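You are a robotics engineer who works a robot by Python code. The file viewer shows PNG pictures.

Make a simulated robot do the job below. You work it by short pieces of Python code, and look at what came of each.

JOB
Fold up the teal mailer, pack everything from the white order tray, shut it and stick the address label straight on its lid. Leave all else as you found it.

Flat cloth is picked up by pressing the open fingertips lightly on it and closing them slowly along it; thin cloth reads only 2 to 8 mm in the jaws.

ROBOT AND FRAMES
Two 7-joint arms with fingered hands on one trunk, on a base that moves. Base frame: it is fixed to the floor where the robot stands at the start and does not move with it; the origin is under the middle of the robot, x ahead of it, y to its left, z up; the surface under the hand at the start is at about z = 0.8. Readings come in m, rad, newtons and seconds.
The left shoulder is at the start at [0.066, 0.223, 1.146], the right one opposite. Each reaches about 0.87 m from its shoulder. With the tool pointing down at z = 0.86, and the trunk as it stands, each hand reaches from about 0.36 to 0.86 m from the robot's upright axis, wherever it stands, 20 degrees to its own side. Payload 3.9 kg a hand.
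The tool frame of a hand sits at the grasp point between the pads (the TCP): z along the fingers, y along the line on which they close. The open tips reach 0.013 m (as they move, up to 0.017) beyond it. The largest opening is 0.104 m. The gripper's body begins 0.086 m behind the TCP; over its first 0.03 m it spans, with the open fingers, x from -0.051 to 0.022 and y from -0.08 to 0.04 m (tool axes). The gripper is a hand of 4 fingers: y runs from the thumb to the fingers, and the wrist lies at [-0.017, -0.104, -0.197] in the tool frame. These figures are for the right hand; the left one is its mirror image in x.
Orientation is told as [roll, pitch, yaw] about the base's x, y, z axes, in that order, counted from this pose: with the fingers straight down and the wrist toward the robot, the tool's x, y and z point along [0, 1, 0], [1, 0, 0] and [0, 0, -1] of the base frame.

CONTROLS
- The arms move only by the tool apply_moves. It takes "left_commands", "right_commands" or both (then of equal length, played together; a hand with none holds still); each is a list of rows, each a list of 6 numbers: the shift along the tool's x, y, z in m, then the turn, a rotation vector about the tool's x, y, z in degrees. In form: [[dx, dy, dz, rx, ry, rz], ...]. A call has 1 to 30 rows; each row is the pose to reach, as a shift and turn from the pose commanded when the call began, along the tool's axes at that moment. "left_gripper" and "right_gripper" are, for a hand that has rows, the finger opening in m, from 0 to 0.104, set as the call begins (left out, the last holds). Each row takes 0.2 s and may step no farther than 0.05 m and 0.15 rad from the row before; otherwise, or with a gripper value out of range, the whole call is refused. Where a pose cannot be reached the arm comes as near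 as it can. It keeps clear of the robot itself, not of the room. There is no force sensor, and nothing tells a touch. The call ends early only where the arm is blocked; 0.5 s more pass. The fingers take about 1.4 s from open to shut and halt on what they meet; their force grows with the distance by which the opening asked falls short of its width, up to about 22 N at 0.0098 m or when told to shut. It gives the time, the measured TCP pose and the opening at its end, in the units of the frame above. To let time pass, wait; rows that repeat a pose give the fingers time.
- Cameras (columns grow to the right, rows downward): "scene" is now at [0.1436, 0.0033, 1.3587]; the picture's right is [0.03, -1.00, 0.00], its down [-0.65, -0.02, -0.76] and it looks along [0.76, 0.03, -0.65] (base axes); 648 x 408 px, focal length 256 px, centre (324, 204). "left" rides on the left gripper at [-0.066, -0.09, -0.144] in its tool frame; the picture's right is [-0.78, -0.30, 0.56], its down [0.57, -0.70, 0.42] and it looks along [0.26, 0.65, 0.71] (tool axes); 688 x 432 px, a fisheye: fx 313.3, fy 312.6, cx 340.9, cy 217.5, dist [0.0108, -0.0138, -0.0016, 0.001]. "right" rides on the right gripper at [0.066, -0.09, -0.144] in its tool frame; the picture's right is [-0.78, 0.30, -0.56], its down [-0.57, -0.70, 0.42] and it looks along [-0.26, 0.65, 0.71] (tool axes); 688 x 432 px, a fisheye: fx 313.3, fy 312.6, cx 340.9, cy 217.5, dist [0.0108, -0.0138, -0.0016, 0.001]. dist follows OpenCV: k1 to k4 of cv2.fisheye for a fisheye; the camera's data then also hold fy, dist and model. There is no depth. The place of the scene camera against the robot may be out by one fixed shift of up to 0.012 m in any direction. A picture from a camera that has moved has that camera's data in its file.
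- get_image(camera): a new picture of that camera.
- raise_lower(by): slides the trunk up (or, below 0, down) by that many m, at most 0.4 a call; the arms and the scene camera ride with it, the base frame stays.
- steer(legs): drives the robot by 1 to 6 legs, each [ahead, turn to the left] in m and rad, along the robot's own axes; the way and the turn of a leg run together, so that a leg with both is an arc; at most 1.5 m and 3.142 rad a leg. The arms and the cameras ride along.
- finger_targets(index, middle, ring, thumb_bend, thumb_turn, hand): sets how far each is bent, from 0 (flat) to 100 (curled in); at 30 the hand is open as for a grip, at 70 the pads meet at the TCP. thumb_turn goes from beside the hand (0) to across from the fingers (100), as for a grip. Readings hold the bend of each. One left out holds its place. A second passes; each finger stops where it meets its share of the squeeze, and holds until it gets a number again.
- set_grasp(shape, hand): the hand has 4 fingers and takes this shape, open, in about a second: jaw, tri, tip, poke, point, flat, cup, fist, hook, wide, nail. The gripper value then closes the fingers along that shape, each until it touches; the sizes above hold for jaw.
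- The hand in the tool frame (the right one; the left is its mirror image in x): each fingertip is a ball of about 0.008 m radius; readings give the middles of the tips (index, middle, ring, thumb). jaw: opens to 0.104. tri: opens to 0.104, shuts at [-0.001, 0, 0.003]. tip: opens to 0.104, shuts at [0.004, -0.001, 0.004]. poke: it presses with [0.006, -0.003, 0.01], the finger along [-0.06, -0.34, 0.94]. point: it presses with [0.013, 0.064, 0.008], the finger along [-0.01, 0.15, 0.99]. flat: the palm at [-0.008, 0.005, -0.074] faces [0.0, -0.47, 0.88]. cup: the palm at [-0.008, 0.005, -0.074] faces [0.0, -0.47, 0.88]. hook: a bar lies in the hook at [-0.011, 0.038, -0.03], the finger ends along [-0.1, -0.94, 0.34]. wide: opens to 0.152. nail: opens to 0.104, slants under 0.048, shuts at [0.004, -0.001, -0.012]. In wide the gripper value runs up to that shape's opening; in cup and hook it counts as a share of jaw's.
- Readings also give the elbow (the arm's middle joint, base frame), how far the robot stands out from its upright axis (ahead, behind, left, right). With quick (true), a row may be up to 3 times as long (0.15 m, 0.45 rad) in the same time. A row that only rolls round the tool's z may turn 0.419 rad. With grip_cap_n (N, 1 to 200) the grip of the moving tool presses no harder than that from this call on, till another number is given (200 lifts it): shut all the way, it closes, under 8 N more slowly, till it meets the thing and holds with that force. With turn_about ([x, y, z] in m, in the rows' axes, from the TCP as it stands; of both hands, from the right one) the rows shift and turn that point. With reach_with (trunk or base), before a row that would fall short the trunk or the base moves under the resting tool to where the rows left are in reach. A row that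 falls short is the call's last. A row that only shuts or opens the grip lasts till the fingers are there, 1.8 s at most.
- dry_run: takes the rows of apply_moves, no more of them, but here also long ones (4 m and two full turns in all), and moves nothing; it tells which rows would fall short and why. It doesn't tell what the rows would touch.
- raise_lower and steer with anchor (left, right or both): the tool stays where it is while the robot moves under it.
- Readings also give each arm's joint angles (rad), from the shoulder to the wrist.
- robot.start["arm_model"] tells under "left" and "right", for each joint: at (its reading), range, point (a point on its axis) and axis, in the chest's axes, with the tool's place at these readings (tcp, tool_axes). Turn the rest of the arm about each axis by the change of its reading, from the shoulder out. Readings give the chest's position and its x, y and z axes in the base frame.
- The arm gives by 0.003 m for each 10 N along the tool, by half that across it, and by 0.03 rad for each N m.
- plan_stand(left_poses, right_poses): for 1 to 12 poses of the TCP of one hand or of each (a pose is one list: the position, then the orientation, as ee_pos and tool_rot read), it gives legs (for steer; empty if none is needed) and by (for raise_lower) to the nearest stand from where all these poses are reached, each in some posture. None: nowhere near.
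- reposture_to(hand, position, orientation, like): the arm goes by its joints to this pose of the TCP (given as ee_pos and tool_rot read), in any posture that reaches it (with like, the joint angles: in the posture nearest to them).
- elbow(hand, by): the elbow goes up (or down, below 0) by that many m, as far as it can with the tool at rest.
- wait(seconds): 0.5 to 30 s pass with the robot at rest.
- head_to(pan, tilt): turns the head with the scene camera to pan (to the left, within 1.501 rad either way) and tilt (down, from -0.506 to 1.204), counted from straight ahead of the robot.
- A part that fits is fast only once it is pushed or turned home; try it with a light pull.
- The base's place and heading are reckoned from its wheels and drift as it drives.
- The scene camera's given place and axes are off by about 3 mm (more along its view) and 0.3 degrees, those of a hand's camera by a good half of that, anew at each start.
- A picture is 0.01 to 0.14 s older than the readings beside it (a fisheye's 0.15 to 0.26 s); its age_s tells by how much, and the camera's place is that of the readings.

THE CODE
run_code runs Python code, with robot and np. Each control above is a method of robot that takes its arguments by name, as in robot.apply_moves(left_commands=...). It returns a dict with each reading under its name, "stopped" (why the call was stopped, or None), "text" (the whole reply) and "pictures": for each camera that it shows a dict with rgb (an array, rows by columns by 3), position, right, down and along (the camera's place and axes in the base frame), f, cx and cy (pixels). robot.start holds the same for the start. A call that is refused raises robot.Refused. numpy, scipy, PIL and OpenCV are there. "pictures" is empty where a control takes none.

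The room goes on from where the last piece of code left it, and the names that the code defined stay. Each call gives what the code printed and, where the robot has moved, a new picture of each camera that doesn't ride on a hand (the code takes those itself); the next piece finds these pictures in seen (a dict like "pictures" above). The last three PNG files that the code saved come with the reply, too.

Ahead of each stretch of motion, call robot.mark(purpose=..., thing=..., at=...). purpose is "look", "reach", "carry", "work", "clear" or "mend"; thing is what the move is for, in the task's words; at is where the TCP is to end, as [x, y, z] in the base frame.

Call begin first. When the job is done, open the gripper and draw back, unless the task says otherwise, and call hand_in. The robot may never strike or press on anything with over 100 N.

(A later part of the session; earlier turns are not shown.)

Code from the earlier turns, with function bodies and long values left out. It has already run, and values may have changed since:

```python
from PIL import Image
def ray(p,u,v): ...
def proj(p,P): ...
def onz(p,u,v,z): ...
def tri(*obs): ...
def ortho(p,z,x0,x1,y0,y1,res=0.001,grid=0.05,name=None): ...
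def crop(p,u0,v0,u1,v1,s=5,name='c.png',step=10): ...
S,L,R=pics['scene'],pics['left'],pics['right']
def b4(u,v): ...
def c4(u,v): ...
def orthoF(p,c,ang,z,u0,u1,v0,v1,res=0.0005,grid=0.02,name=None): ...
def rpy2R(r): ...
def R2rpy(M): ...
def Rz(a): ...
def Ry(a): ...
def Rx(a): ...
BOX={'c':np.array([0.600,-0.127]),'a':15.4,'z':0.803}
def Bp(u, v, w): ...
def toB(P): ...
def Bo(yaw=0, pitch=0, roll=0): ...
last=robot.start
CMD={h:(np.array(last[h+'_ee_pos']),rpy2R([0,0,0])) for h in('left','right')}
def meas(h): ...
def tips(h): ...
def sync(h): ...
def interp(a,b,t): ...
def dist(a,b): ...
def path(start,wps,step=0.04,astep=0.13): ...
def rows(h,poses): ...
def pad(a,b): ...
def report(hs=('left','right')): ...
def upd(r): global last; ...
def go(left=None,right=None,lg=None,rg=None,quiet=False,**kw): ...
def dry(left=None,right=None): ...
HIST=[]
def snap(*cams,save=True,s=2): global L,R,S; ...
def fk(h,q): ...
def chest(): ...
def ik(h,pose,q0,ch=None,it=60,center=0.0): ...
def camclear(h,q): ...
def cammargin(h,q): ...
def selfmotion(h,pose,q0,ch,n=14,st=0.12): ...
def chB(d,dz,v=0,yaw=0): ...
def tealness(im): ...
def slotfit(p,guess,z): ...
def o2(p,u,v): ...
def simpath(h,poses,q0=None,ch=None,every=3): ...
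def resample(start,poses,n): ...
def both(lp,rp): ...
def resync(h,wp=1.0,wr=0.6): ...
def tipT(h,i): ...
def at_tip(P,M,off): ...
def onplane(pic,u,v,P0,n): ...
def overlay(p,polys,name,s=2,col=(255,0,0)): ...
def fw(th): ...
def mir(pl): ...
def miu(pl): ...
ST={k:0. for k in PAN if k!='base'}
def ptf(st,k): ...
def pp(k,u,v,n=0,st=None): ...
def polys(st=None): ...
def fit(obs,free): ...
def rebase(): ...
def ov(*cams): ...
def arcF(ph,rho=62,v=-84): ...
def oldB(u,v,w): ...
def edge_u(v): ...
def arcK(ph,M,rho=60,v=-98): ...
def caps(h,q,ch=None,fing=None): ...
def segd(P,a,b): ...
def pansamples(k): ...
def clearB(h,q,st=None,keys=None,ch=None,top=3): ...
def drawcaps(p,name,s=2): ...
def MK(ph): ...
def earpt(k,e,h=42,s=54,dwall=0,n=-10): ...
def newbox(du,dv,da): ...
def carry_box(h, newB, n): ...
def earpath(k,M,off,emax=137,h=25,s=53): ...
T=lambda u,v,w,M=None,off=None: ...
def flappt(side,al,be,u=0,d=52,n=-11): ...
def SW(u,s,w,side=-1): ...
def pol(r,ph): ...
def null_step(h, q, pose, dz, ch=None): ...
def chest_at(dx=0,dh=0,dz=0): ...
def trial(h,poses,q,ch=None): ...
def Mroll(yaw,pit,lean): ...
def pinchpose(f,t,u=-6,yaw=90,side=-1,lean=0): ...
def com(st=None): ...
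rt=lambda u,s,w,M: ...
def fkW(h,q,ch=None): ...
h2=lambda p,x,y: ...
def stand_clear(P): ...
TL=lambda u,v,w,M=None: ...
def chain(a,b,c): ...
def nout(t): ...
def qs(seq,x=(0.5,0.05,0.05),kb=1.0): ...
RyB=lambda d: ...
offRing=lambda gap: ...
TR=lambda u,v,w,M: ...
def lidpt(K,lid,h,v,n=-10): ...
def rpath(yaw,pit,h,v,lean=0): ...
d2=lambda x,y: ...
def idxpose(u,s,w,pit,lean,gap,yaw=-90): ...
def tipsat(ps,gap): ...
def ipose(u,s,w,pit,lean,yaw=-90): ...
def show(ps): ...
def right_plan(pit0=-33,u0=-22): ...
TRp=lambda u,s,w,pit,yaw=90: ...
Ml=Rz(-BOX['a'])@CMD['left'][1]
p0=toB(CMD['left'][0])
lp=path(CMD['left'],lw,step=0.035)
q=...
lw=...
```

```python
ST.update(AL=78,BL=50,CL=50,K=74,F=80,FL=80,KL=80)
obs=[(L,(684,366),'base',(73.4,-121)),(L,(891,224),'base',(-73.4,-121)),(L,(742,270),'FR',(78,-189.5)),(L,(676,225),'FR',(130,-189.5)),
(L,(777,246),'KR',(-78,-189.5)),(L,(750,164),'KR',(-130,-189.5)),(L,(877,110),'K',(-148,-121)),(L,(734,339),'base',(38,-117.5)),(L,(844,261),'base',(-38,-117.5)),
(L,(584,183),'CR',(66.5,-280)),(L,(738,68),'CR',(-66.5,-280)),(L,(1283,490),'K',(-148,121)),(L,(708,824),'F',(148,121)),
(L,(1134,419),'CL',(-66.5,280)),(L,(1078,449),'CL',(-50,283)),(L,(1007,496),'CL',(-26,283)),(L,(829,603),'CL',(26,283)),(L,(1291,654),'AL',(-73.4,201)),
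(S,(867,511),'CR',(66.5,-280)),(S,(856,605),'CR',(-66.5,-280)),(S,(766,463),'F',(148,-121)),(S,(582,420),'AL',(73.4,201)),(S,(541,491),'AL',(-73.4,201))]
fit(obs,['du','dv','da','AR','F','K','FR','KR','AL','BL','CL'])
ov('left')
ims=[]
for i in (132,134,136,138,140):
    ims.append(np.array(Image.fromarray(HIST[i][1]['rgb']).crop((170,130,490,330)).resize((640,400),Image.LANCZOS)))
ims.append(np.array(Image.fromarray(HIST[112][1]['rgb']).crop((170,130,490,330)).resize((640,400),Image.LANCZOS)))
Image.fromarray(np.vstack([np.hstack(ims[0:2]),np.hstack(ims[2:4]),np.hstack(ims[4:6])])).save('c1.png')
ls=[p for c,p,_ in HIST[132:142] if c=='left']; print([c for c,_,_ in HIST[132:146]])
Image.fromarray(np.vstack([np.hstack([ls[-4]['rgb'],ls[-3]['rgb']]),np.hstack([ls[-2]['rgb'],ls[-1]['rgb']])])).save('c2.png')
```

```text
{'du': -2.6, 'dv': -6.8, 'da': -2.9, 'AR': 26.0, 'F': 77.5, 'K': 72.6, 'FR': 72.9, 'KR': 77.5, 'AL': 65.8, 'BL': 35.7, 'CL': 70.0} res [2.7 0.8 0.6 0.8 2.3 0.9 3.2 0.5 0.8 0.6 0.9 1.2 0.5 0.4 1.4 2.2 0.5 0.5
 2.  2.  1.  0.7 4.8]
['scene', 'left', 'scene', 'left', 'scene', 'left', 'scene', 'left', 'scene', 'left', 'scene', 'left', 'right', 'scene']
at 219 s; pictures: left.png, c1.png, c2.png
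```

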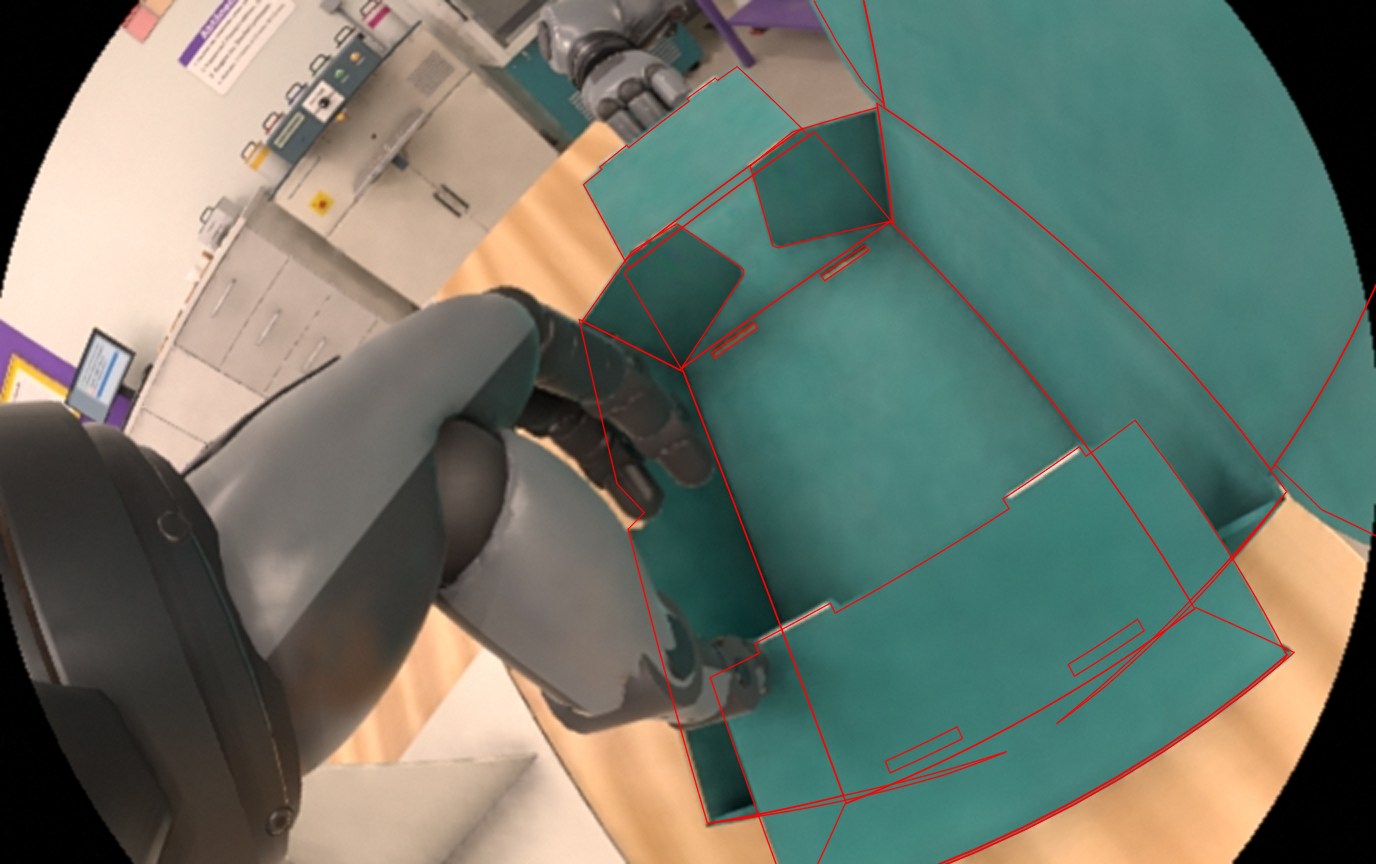

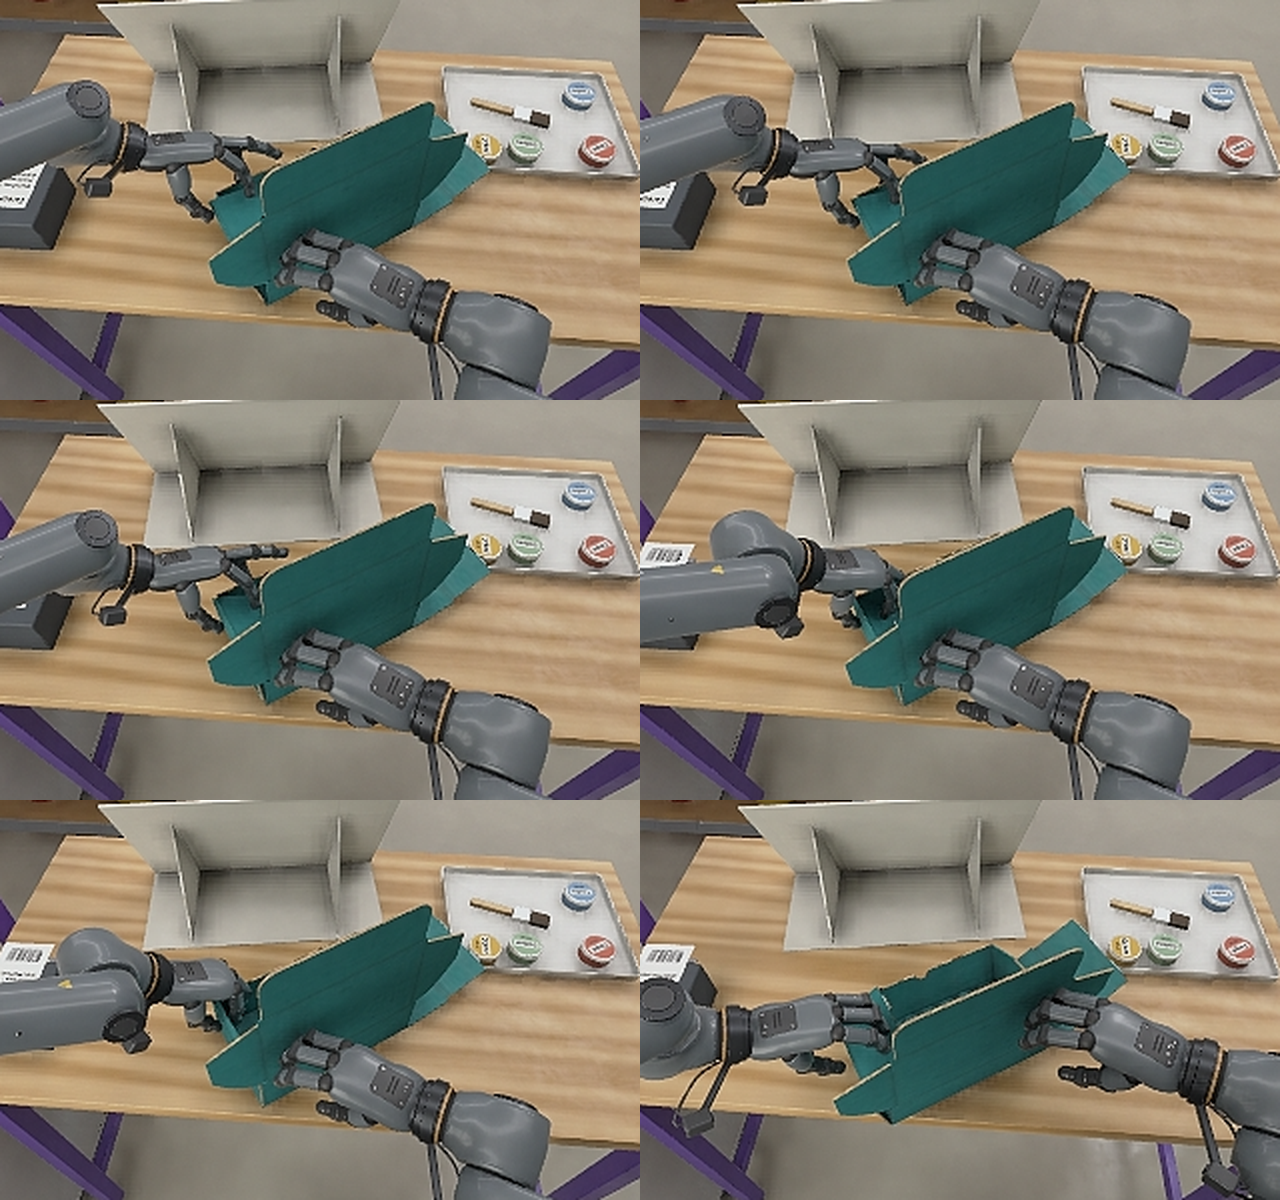

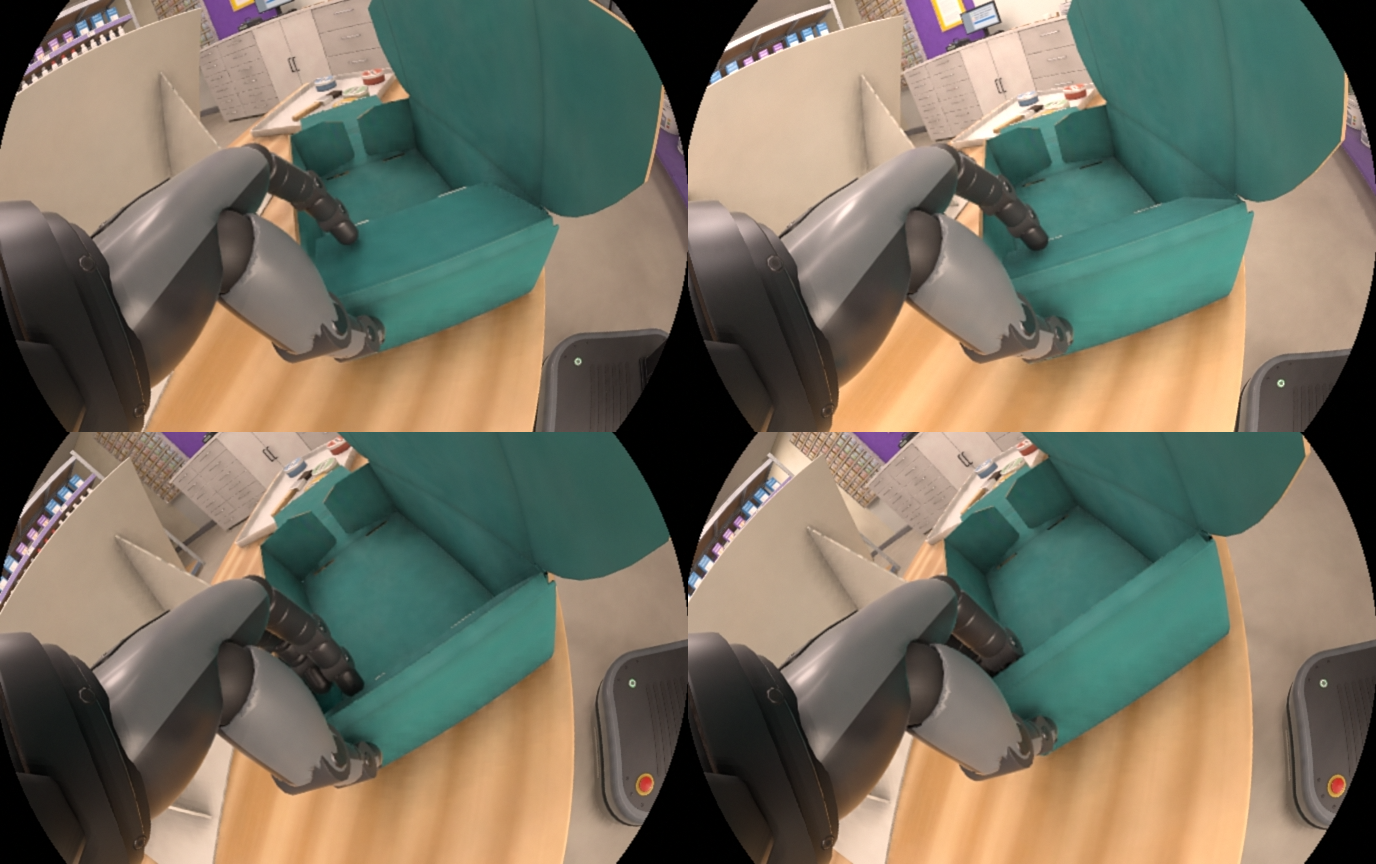

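```python
rebase(); print(BOX,{k:round(ST[k],1) for k in ('F','K','KR','AL','BL','CL','AR')}); report()
print(last['text'])
def earpose(K,KR,d=37,h=48,pit=-9,up=0):
    st={**ST,'K':K,'KR':KR}; P=pp('KR',-73.4-h-up,-121-d,0,st)
    M=Rz(BOX['a'])@Ry(K-90)@Rz(-BOX['a'])@Bo(KR,pit)
    return (Bp(*P)-M@np.array([0,0,0.003]),M)
print(pp('KR',-73.4-48,-121-37),pp('KR',-146,-121),pp('KR',-143,-165),pp('CR',0,-283))
e0=earpose(ST['K'],ST['KR']); e1=earpose(88.5,82)
out=[TRp(-28,-162,34,-33),TRp(-30,-168,95,-30)]
ap=[earpose(ST['K'],ST['KR'],up=62,d=42),e0]
ap[0]=(ap[0][0]+Bp(0,-15,0)-Bp(0,0,0),ap[0][1])
q=np.array(last['right_joint angles'])
mid=(Bp(-45,-240,135),Bo(82,-22))
for ps in path(CMD['right'],out+[mid]+ap,step=0.045)+path(e0,[e1]):
    o,q=trial('right',[ps],q); print(toB(ps[0]).round(0),o.round(2),q.round(2),clearB('right',q,keys=['lid','T','DR','CR','AR'],top=2))
```

```text
{'c': array([ 0.58034592, -0.16216131]), 'a': -5.269388428669023, 'z': 0.8035}
{'c': array([ 0.58034592, -0.16216131]), 'a': -5.269388428669023, 'z': 0.8035} {'F': 77.5, 'K': 72.6, 'KR': 77.5, 'AL': 65.8, 'BL': 35.7, 'CL': 70.0, 'AR': 26.0}
left tcpB [57.6 51.7 98.6] errB [-0.5 -2.1  0.6] aerr [ 0.1 -0.1 -0.1] gap 0.0505 jaw bend [51.0, 51.0, 51.0, 50.0, 100.0]
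   tipsB [[49.0, 18.1, 95.2], [70.5, 18.6, 95.2], [91.0, 19.8, 99.5], [56.1, 85.1, 96.4]] q [1.127, 0.648, -1.3, 1.384, 1.934, -1.005, -1.175]
right tcpB [  -9.9 -308.4   -5.5] errB [-1.8 -0.2  1.1] aerr [0.  0.1 0. ] gap 0.0962 point bend [30.0, 100.0, 100.0, 100.0, 88.0]
   tipsB [[-23.7, -257.2, 27.9], [1.6, -344.7, 37.9], [20.7, -350.4, 40.0], [-27.8, -297.2, 32.2]] q [-0.03, 1.216, -0.967, 1.353, -0.099, 1.021, 0.592]
time: 219.1
left_ee_pos: [0.6424, -0.116, 0.9021]
left_tool_rot: [0.002, -0.016, -1.614]
left_finger_gap: 0.0505
left_shape: jaw
left_bend: [51.0, 51.0, 51.0, 50.0, 100.0]
left_fingertips: [[-0.0102, 0.033, 0.0039], [0.0113, 0.0336, 0.004], [0.0319, 0.0335, -0.0003], [0.0002, -0.0335, 0.0017]]
left_joint angles: [1.127, 0.648, -1.3, 1.384, 1.934, -1.005, -1.175]
left_elbow: [0.3637, 0.1366, 1.2128]
right_ee_pos: [0.5422, -0.4684, 0.798]
right_tool_rot: [0.002, -0.576, 1.483]
right_finger_gap: 0.0962
right_shape: point
right_bend: [30.0, 100.0, 100.0, 100.0, 88.0]
right_fingertips: [[0.0136, 0.0612, 0.0], [-0.0112, -0.0068, -0.0562], [-0.0303, -0.0105, -0.0611], [0.0179, 0.03, -0.0254]]
right_joint angles: [-0.03, 1.216, -0.967, 1.353, -0.099, 1.021, 0.592]
right_elbow: [0.3194, -0.715, 1.1666]
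left joints allow a turn about the tool's z of: [2.094, -0.524]
trunk travel left (down, up): [-0.743, 0.197]
robot x, y, heading: [0.1122, -0.2641, 0.263]
stands out: [0.649, 0.241, 0.389, 0.561]
chest position: [0.1153, -0.2646, 1.2892]
chest axes: [[0.965, 0.2622, 0.0003], [-0.2622, 0.965, 0.0002], [-0.0002, -0.0002, 1.0]]
head pan, tilt: [0.0, 0.901]
[ -53.29395402 -128.99943227   56.61056437] [ -95.12485272 -121.           69.27330492] [ -53.23627374 -130.51283837   79.26594508] [   0.         -267.00187272   69.39356073]
[ -15. -339.    1.] [[2.53 0.   0.93 1.35]] [-0.08  1.27 -0.94  1.35 -0.07  1.08  0.56] [(75, 'palmR', 'CR'), (76, 'palmI', 'CR')]
[ -16. -343.   33.] [[3.85 0.   0.98 1.49]] [-0.14  1.39 -0.89  1.49 -0.05  1.02  0.58] [(84, 'palmR', 'CR'), (87, 'palmI', 'CR')]
[ -17. -347.   65.] [[4.97 0.   0.89 1.62]] [-0.21  1.51 -0.83  1.62 -0.01  0.98  0.59] [(103, 'palmR', 'CR'), (105, 'palmI', 'CR')]
[ -26. -311.   88.] [[7.05 0.   0.66 1.85]] [-0.3   1.61 -0.75  1.85  0.07  0.78  0.59] [(97, 'palmI', 'CR'), (97, 'palmR', 'CR')]
[ -36. -276.  112.] [[6.32 0.   0.45 2.06]] [-0.38  1.69 -0.65  2.06  0.16  0.58  0.57] [(106, 'palmR', 'CR'), (107, 'palmI', 'CR')]
[ -45. -240.  135.] [[5.16 0.   0.27 2.25]] [-0.47  1.75 -0.52  2.25  0.27  0.38  0.53] [(88, 'palmI', 'DR'), (121, 'palmR', 'DR')]
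[ -53. -209.  130.] [[2.45 0.   0.15 2.36]] [-0.46  1.62 -0.51  2.36  0.26  0.1   0.42] [(54, 'palmI', 'DR'), (92, 'palmR', 'DR')]
[ -60. -177.  125.] [[1.21 0.   0.08 2.44]] [-0.39  1.44 -0.59  2.44  0.16 -0.2   0.34] [(32, 'palmI', 'DR'), (57, 'palmI', 'lid')]
[ -68. -146.  120.] [[0.68 0.   0.05 2.47]] [-0.32  1.22 -0.72  2.47  0.01 -0.47  0.27] [(12, 'palmI', 'DR'), (21, 'palmI', 'lid')]
[ -61. -137.   90.] [[0.62 0.   0.15 2.36]] [-0.26  1.14 -0.78  2.36 -0.01 -0.45  0.24] [(3, 'palmI', 'DR'), (15, 'palmI', 'lid')]
[ -54. -129.   59.] [[0.67 0.   0.26 2.25]] [-0.22  1.05 -0.83  2.25 -0.02 -0.42  0.21] [(0, 'palmI', 'DR'), (8, 'wrist', 'DR')]
[ -49. -129.   57.] [[0.65 0.   0.26 2.25]] [-0.09  1.14 -0.9   2.25  0.17 -0.41  0.22] [(15, 'palmI', 'DR'), (21, 'wrist', 'DR')]
[ -44. -128.   54.] [[0.71 0.   0.28 2.24]] [ 0.07  1.22 -1.    2.24  0.37 -0.37  0.2 ] [(31, 'palmI', 'DR'), (35, 'palmI', 'lid')]
[ -38. -127.   52.] [[1.16 0.   0.3  2.21]] [ 0.26  1.27 -1.13  2.21  0.61 -0.33  0.14] [(35, 'cam', 'DR'), (47, 'palmI', 'DR')]
at 219 s; pictures: none, as the robot has not moved
```

```python
def earpose(K,KR,d=37,h=48,pit=-9,up=0,dl=12,dy=6):
    st={**ST,'K':K,'KR':KR}; P=pp('KR',-73.4-h,-121-d,0,st)+np.array([0,0,up])
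    M=Rz(BOX['a'])@Ry(K-90+dl)@Rz(-BOX['a'])@Bo(KR+dy,pit)
    return (Bp(*P)-M@np.array([0,0,0.003]),M)
e0=earpose(ST['K'],ST['KR'],d=39); e1=earpose(88.5,86,d=39)
eh=earpose(ST['K'],ST['KR'],d=39,up=48); eh=(eh[0]+Bp(0,-6,0)-Bp(0,0,0),eh[1])
out=[TRp(-26,-162,36,-33),TRp(-30,-165,100,-28),(Bp(-35,-290,112),Bo(86,-24))]
mid=(Bp(-45,-200,128),Bo(84,-15))
q=np.array(last['right_joint angles']); rows_=[]
for ps in path(CMD['right'],out+[mid,eh,e0],step=0.045)+path(e0,[e1]):
    o,q=trial('right',[ps],q); rows_.append((o[0],clearB('right',q,keys=['lid','T','DR','CR','AR'],top=1)))
    print(toB(ps[0]).round(0),o.round(2),rows_[-1][1])
assert min(r[0][0] for r in rows_)>0 and min(r[1][0][0] for r in rows_)>8
robot.mark(purpose='mend',thing='teal mailer: take the back wall by its right ear',at=list(map(float,e0[0])))
go(right=path(CMD['right'],out,step=0.045),quiet=True)
upd(robot.set_grasp(shape='jaw',hand='right'))
go(right=path(CMD['right'],[mid,eh],step=0.045),rg=0.05)
snap('scene','left','right'); ov('left','right')
```

```text
[ -13. -339.    3.] [[2.43 0.   0.93 1.35]] [(75, 'palmR', 'CR')]
[ -15. -342.   37.] [[4.52 0.   0.99 1.52]] [(84, 'palmR', 'CR')]
[ -17. -345.   72.] [[6.29 0.   0.84 1.67]] [(104, 'palmR', 'CR')]
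[ -26. -317.   92.] [[7.25 0.   0.65 1.86]] [(102, 'palmR', 'CR')]
[ -35. -290.  112.] [[6.11 0.   0.48 2.04]] [(110, 'palmI', 'CR')]
[ -38. -260.  117.] [[9.02 0.   0.39 2.12]] [(101, 'palmI', 'DR')]
[ -42. -230.  123.] [[15.18  0.    0.32  2.19]] [(78, 'palmI', 'DR')]
[ -45. -200.  128.] [[26.21  0.    0.28  2.23]] [(65, 'palmI', 'DR')]
[ -48. -168.  118.] [[37.41  0.    0.28  2.24]] [(53, 'palmI', 'DR')]
[ -52. -136.  108.] [[43.21  0.    0.27  2.24]] [(44, 'palmI', 'DR')]
[ -52. -133.   84.] [[43.43  0.    0.34  2.17]] [(37, 'palmI', 'DR')]
[ -52. -130.   60.] [[43.27  0.    0.42  2.1 ]] [(30, 'palmI', 'DR')]
[ -46. -128.   57.] [[43.73  0.    0.49  2.03]] [(41, 'palmI', 'lid')]
[ -41. -126.   55.] [[45.08  0.    0.57  1.94]] [(52, 'cam', 'DR')]
[ -35. -124.   52.] [[46.69  0.    0.67  1.84]] [(64, 'palmI', 'DR')]
right tcpB [ -49.9 -135.8  105.4] errB [ 1.9  0.1 -2.7] aerr [-0.  -0.1 -0. ] gap 0.0501 jaw bend [51.0, 51.0, 51.0, 51.0, 100.0]
   tipsB [[-56.4, -101.5, 105.5], [-35.3, -103.5, 108.6], [-14.8, -106.3, 113.1], [-52.5, -168.9, 97.0]] q [0.766, 1.506, -1.681, 2.257, -0.325, -0.143, 1.18]
at 224 s; pictures: scene, scene.png, left.png, right.png
```

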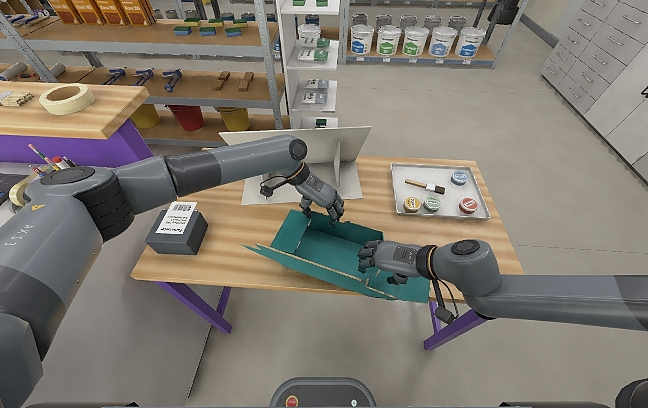

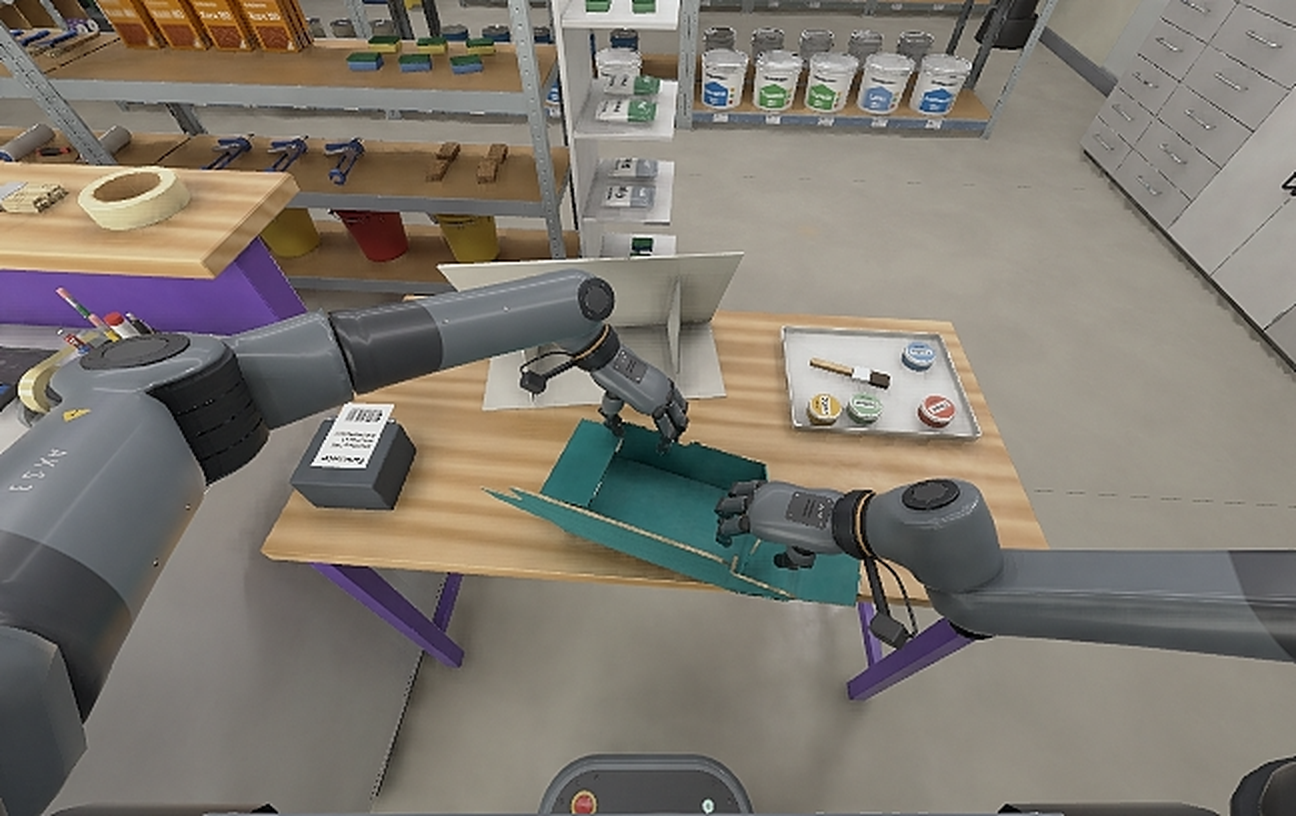

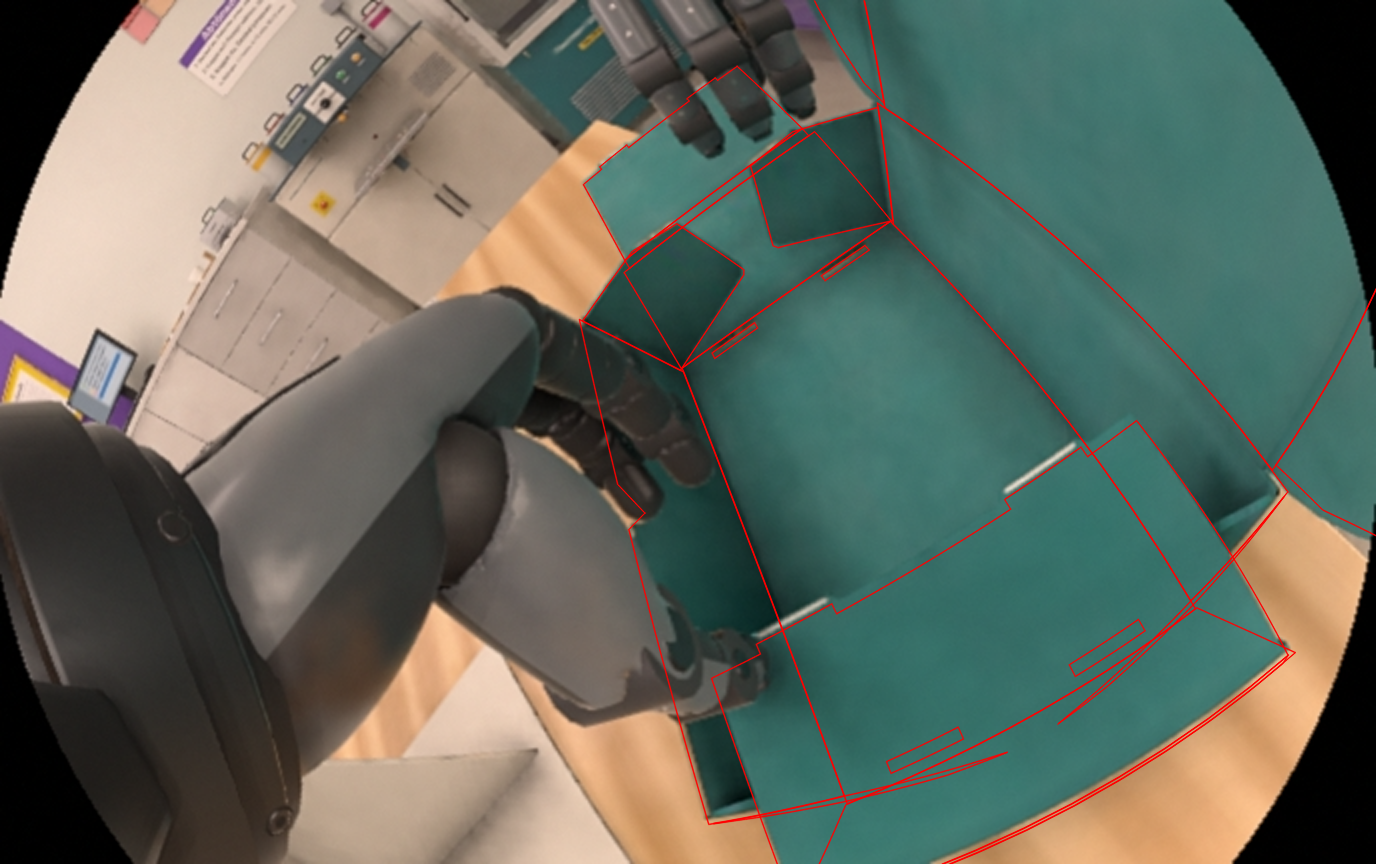

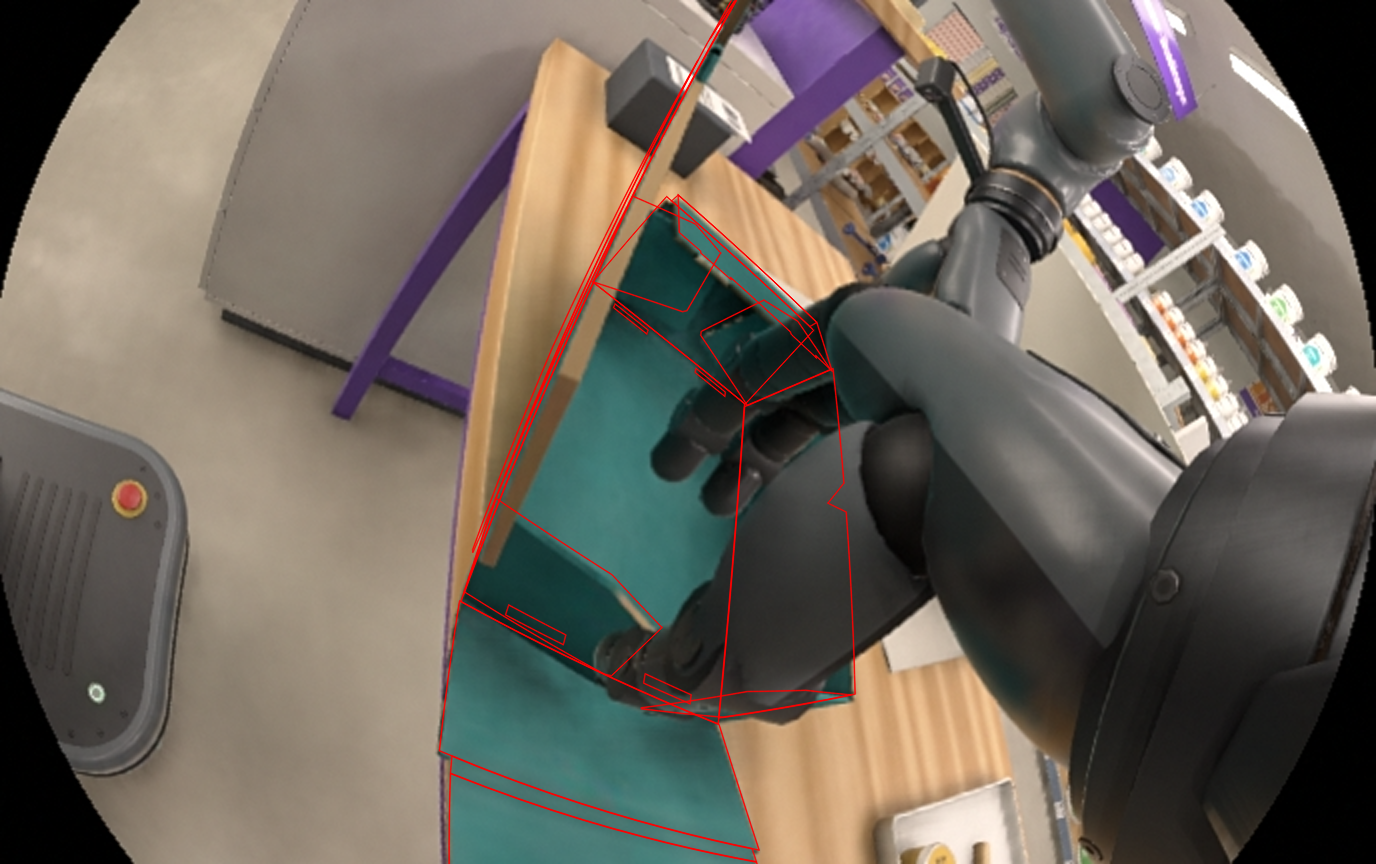

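```python
e0=earpose(ST['K'],75.5,d=39,dy=7); e1=earpose(88.5,84,d=39,dy=7)
e1=(e1[0]-np.array([0,0,0.001]),e1[1])
go(right=path(CMD['right'],[e0],step=0.03),quiet=True)
go(right=[e0],rg=0.0)
robot.mark(purpose='work',thing='teal mailer: hold the back wall upright',at=list(map(float,e1[0])))
go(right=[interp(e0,e1,t) for t in (0.25,0.5,0.75,1)])
snap('scene','left','right'); ST.update(K=88.5,KR=86); ov('left','right')
```

```text
right tcpB [ -51.3 -130.8   58.1] errB [ 0.7  0.4 -1.9] aerr [-0.1  0.1  0.2] gap 0.0002 jaw bend [70.0, 71.0, 71.0, 69.0, 100.0]
   tipsB [[-56.7, -123.2, 54.4], [-39.2, -128.1, 56.7], [-21.1, -133.8, 59.6], [-52.5, -138.9, 55.2]] q [0.579, 1.372, -1.555, 2.117, -0.398, -0.147, 1.178]
right tcpB [ -35.2 -126.    51. ] errB [ 0.1 -0.5  0.1] aerr [ 0.1 -0.1 -0.2] gap 0.0002 jaw bend [70.0, 71.0, 72.0, 69.0, 100.0]
   tipsB [[-42.4, -119.2, 49.1], [-24.4, -121.6, 46.5], [-6.5, -124.7, 45.7], [-36.0, -134.2, 48.3]] q [0.942, 1.281, -1.843, 1.873, -0.204, 0.278, 1.269]
at 229 s; pictures: scene, scene.png, left.png, right.png
```

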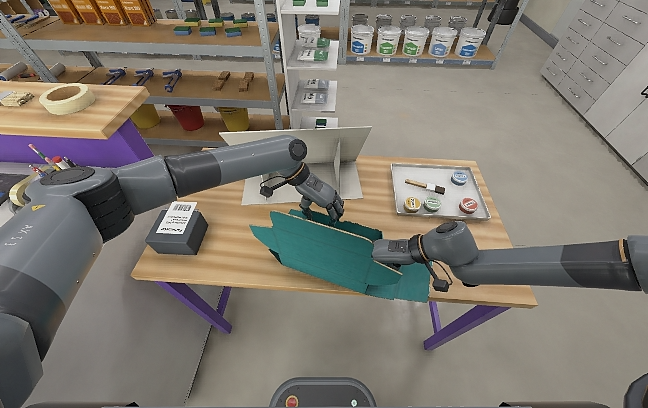

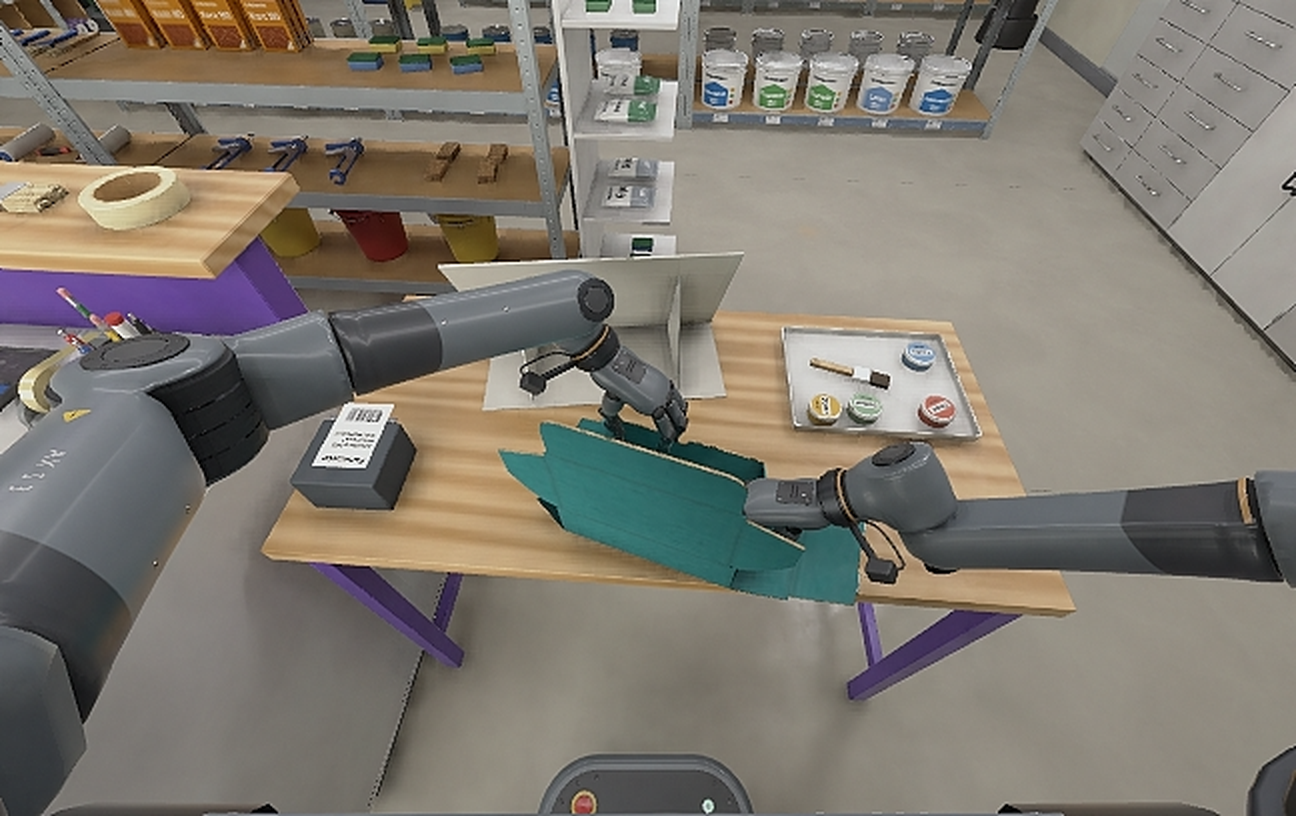

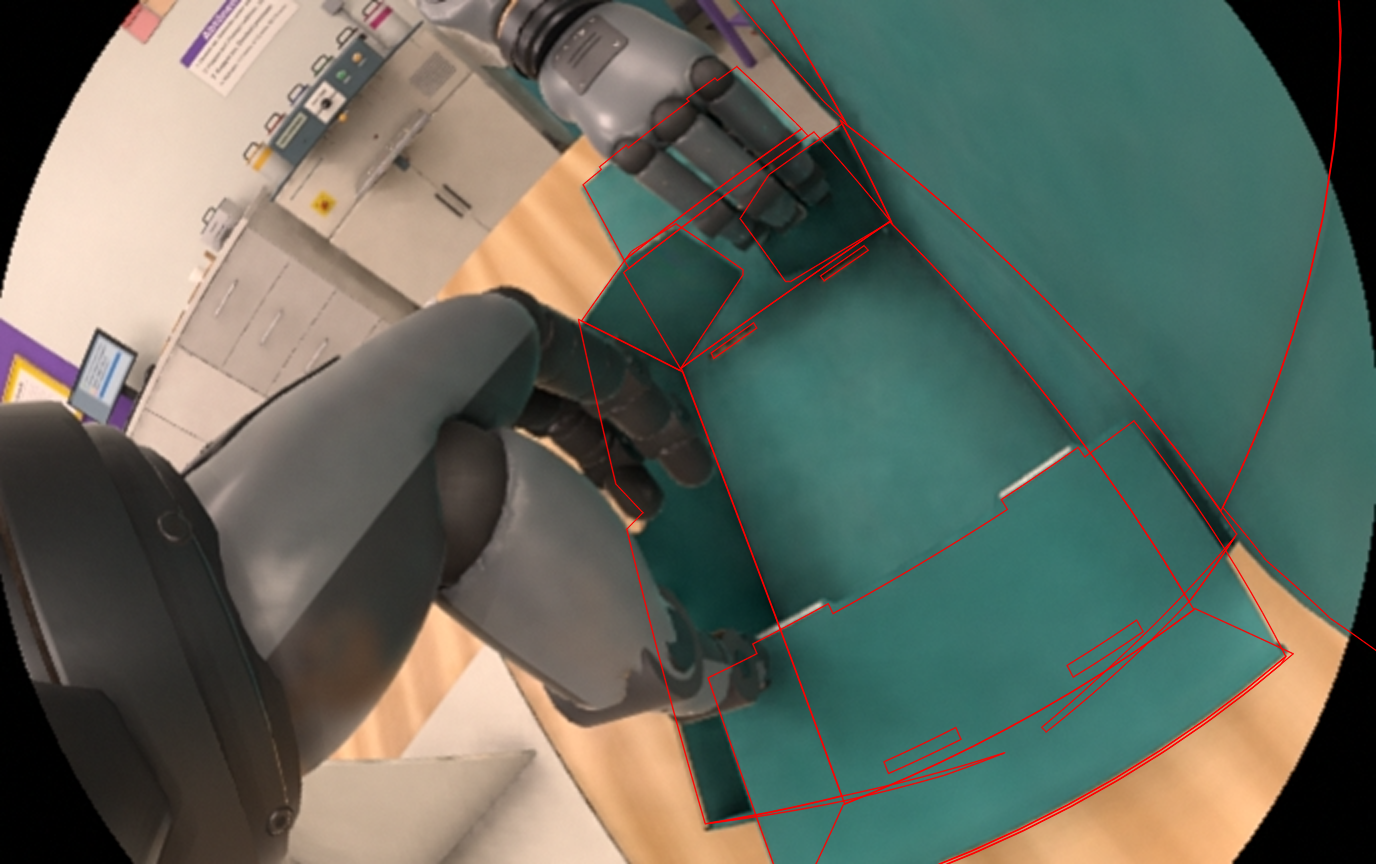

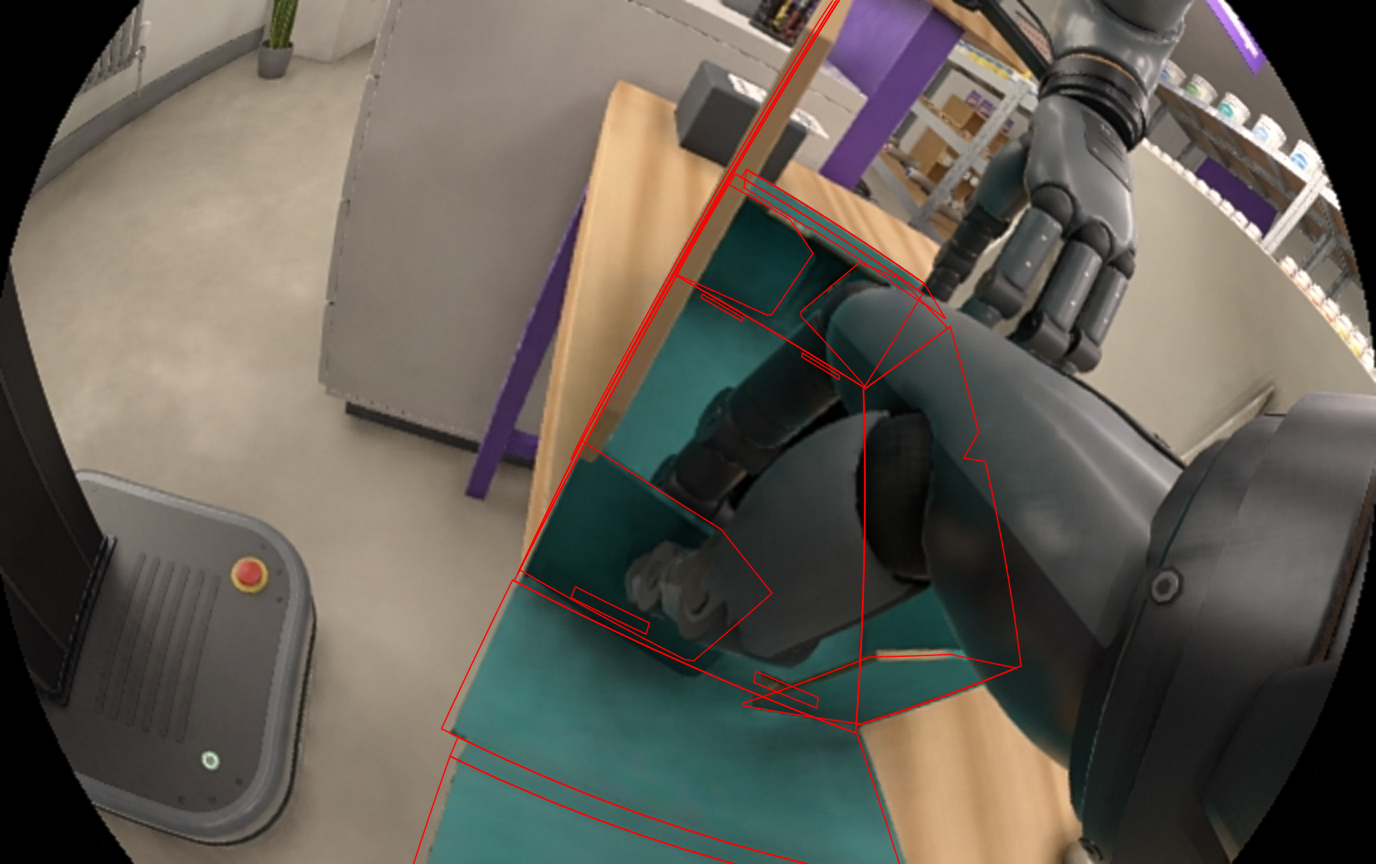

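```python
def jawtips(h,g):
    k=g/0.104; sg=1 if h=='right' else -1
    return np.array([[sg*(0.007+0.005*k),g/2+0.008,0.004],[-sg*0.011,g/2+0.008,0.004],[-sg*(0.030+0.005*k),g/2+0.008,0.0],[0,-g/2-0.0085,0.002]])
def cusp(u,s,w,g,yaw=-86,pit=-8,lean=6):
    M=Mroll(yaw,pit,lean); T=jawtips('left',g); return at_tip(SW(u,s,w,1),M,(T[1]+T[2])/2)
def showL(ps,g,h='left'):
    T=toB(ps[0]+jawtips(h,g)@ps[1].T); T[:,1]=124.5-np.abs(T[:,1]); return T.round(0).tolist()
L0=cusp(84,98,104,0.07,-88,-1,2); L1=cusp(90.5,73,101,0.104,-86,-2,6); L2=cusp(89,73,62,0.104,-86,-9,6)
L3=cusp(77.5,76,62,0.104,-86,-9,6); L4=cusp(76.5,109.5,62,0.104,-88,-9,6)
q=np.array(last['left_joint angles'])
for ps,g in ((L0,.07),(L1,.104),(L2,.104),(L3,.104),(L4,.104)):
    o,q=trial('left',[ps],q); C=caps('left',q)
    print(showL(ps,g),o.round(2),clearB('left',q,keys=['lid','T','DL','CL'],top=1),round(stand_clear(Bp(*C['wrist'][0]))*1000),round(stand_clear(Bp(*C['hub'][1]))*1000))
robot.mark(purpose='mend',thing='teal mailer: take the left roll again',at=list(map(float,L2[0])))
go(left=path(CMD['left'],[L0,L1],step=0.025),lg=0.104)
snap('scene','left','right'); ov('left','right')
```

```text
[[51.0, 99.0, 103.0], [73.0, 98.0, 102.0], [95.0, 98.0, 106.0], [59.0, 12.0, 103.0]] [[27.76  0.    0.88  1.31]] [(70, 'cam', 'T')] 105 146
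[[56.0, 76.0, 103.0], [78.0, 74.0, 100.0], [103.0, 72.0, 102.0], [59.0, -46.0, 100.0]] [[26.05  0.    0.8   1.14]] [(78, 'palmI', 'CL')] 75 108
[[54.0, 76.0, 64.0], [77.0, 74.0, 61.0], [101.0, 72.0, 63.0], [56.0, -44.0, 47.0]] [[36.81  0.    0.76  0.9 ]] [(35, 'palmI', 'CL')] 70 91
[[43.0, 79.0, 64.0], [65.0, 77.0, 61.0], [90.0, 75.0, 63.0], [44.0, -41.0, 47.0]] [[36.25  0.    0.76  1.02]] [(34, 'palmI', 'CL')] 82 105
[[42.0, 111.0, 64.0], [64.0, 110.0, 61.0], [89.0, 109.0, 63.0], [48.0, -9.0, 46.0]] [[35.56  0.    0.77  1.04]] [(36, 'palmI', 'CL')] 89 116
left tcpB [ 63.1 109.3 103.5] errB [-0.4 -0.5 -0.2] aerr [-0.3  0.   0. ] gap 0.097 jaw bend [31.0, 30.0, 30.0, 34.0, 98.0]
   tipsB [[55.1, 50.2, 103.2], [78.4, 50.2, 100.3], [102.2, 51.2, 101.3], [59.0, 168.6, 100.8]] q [1.126, 0.62, -1.225, 1.154, 2.026, -1.21, -1.288]
at 233 s; pictures: scene, scene.png, left.png, right.png
```

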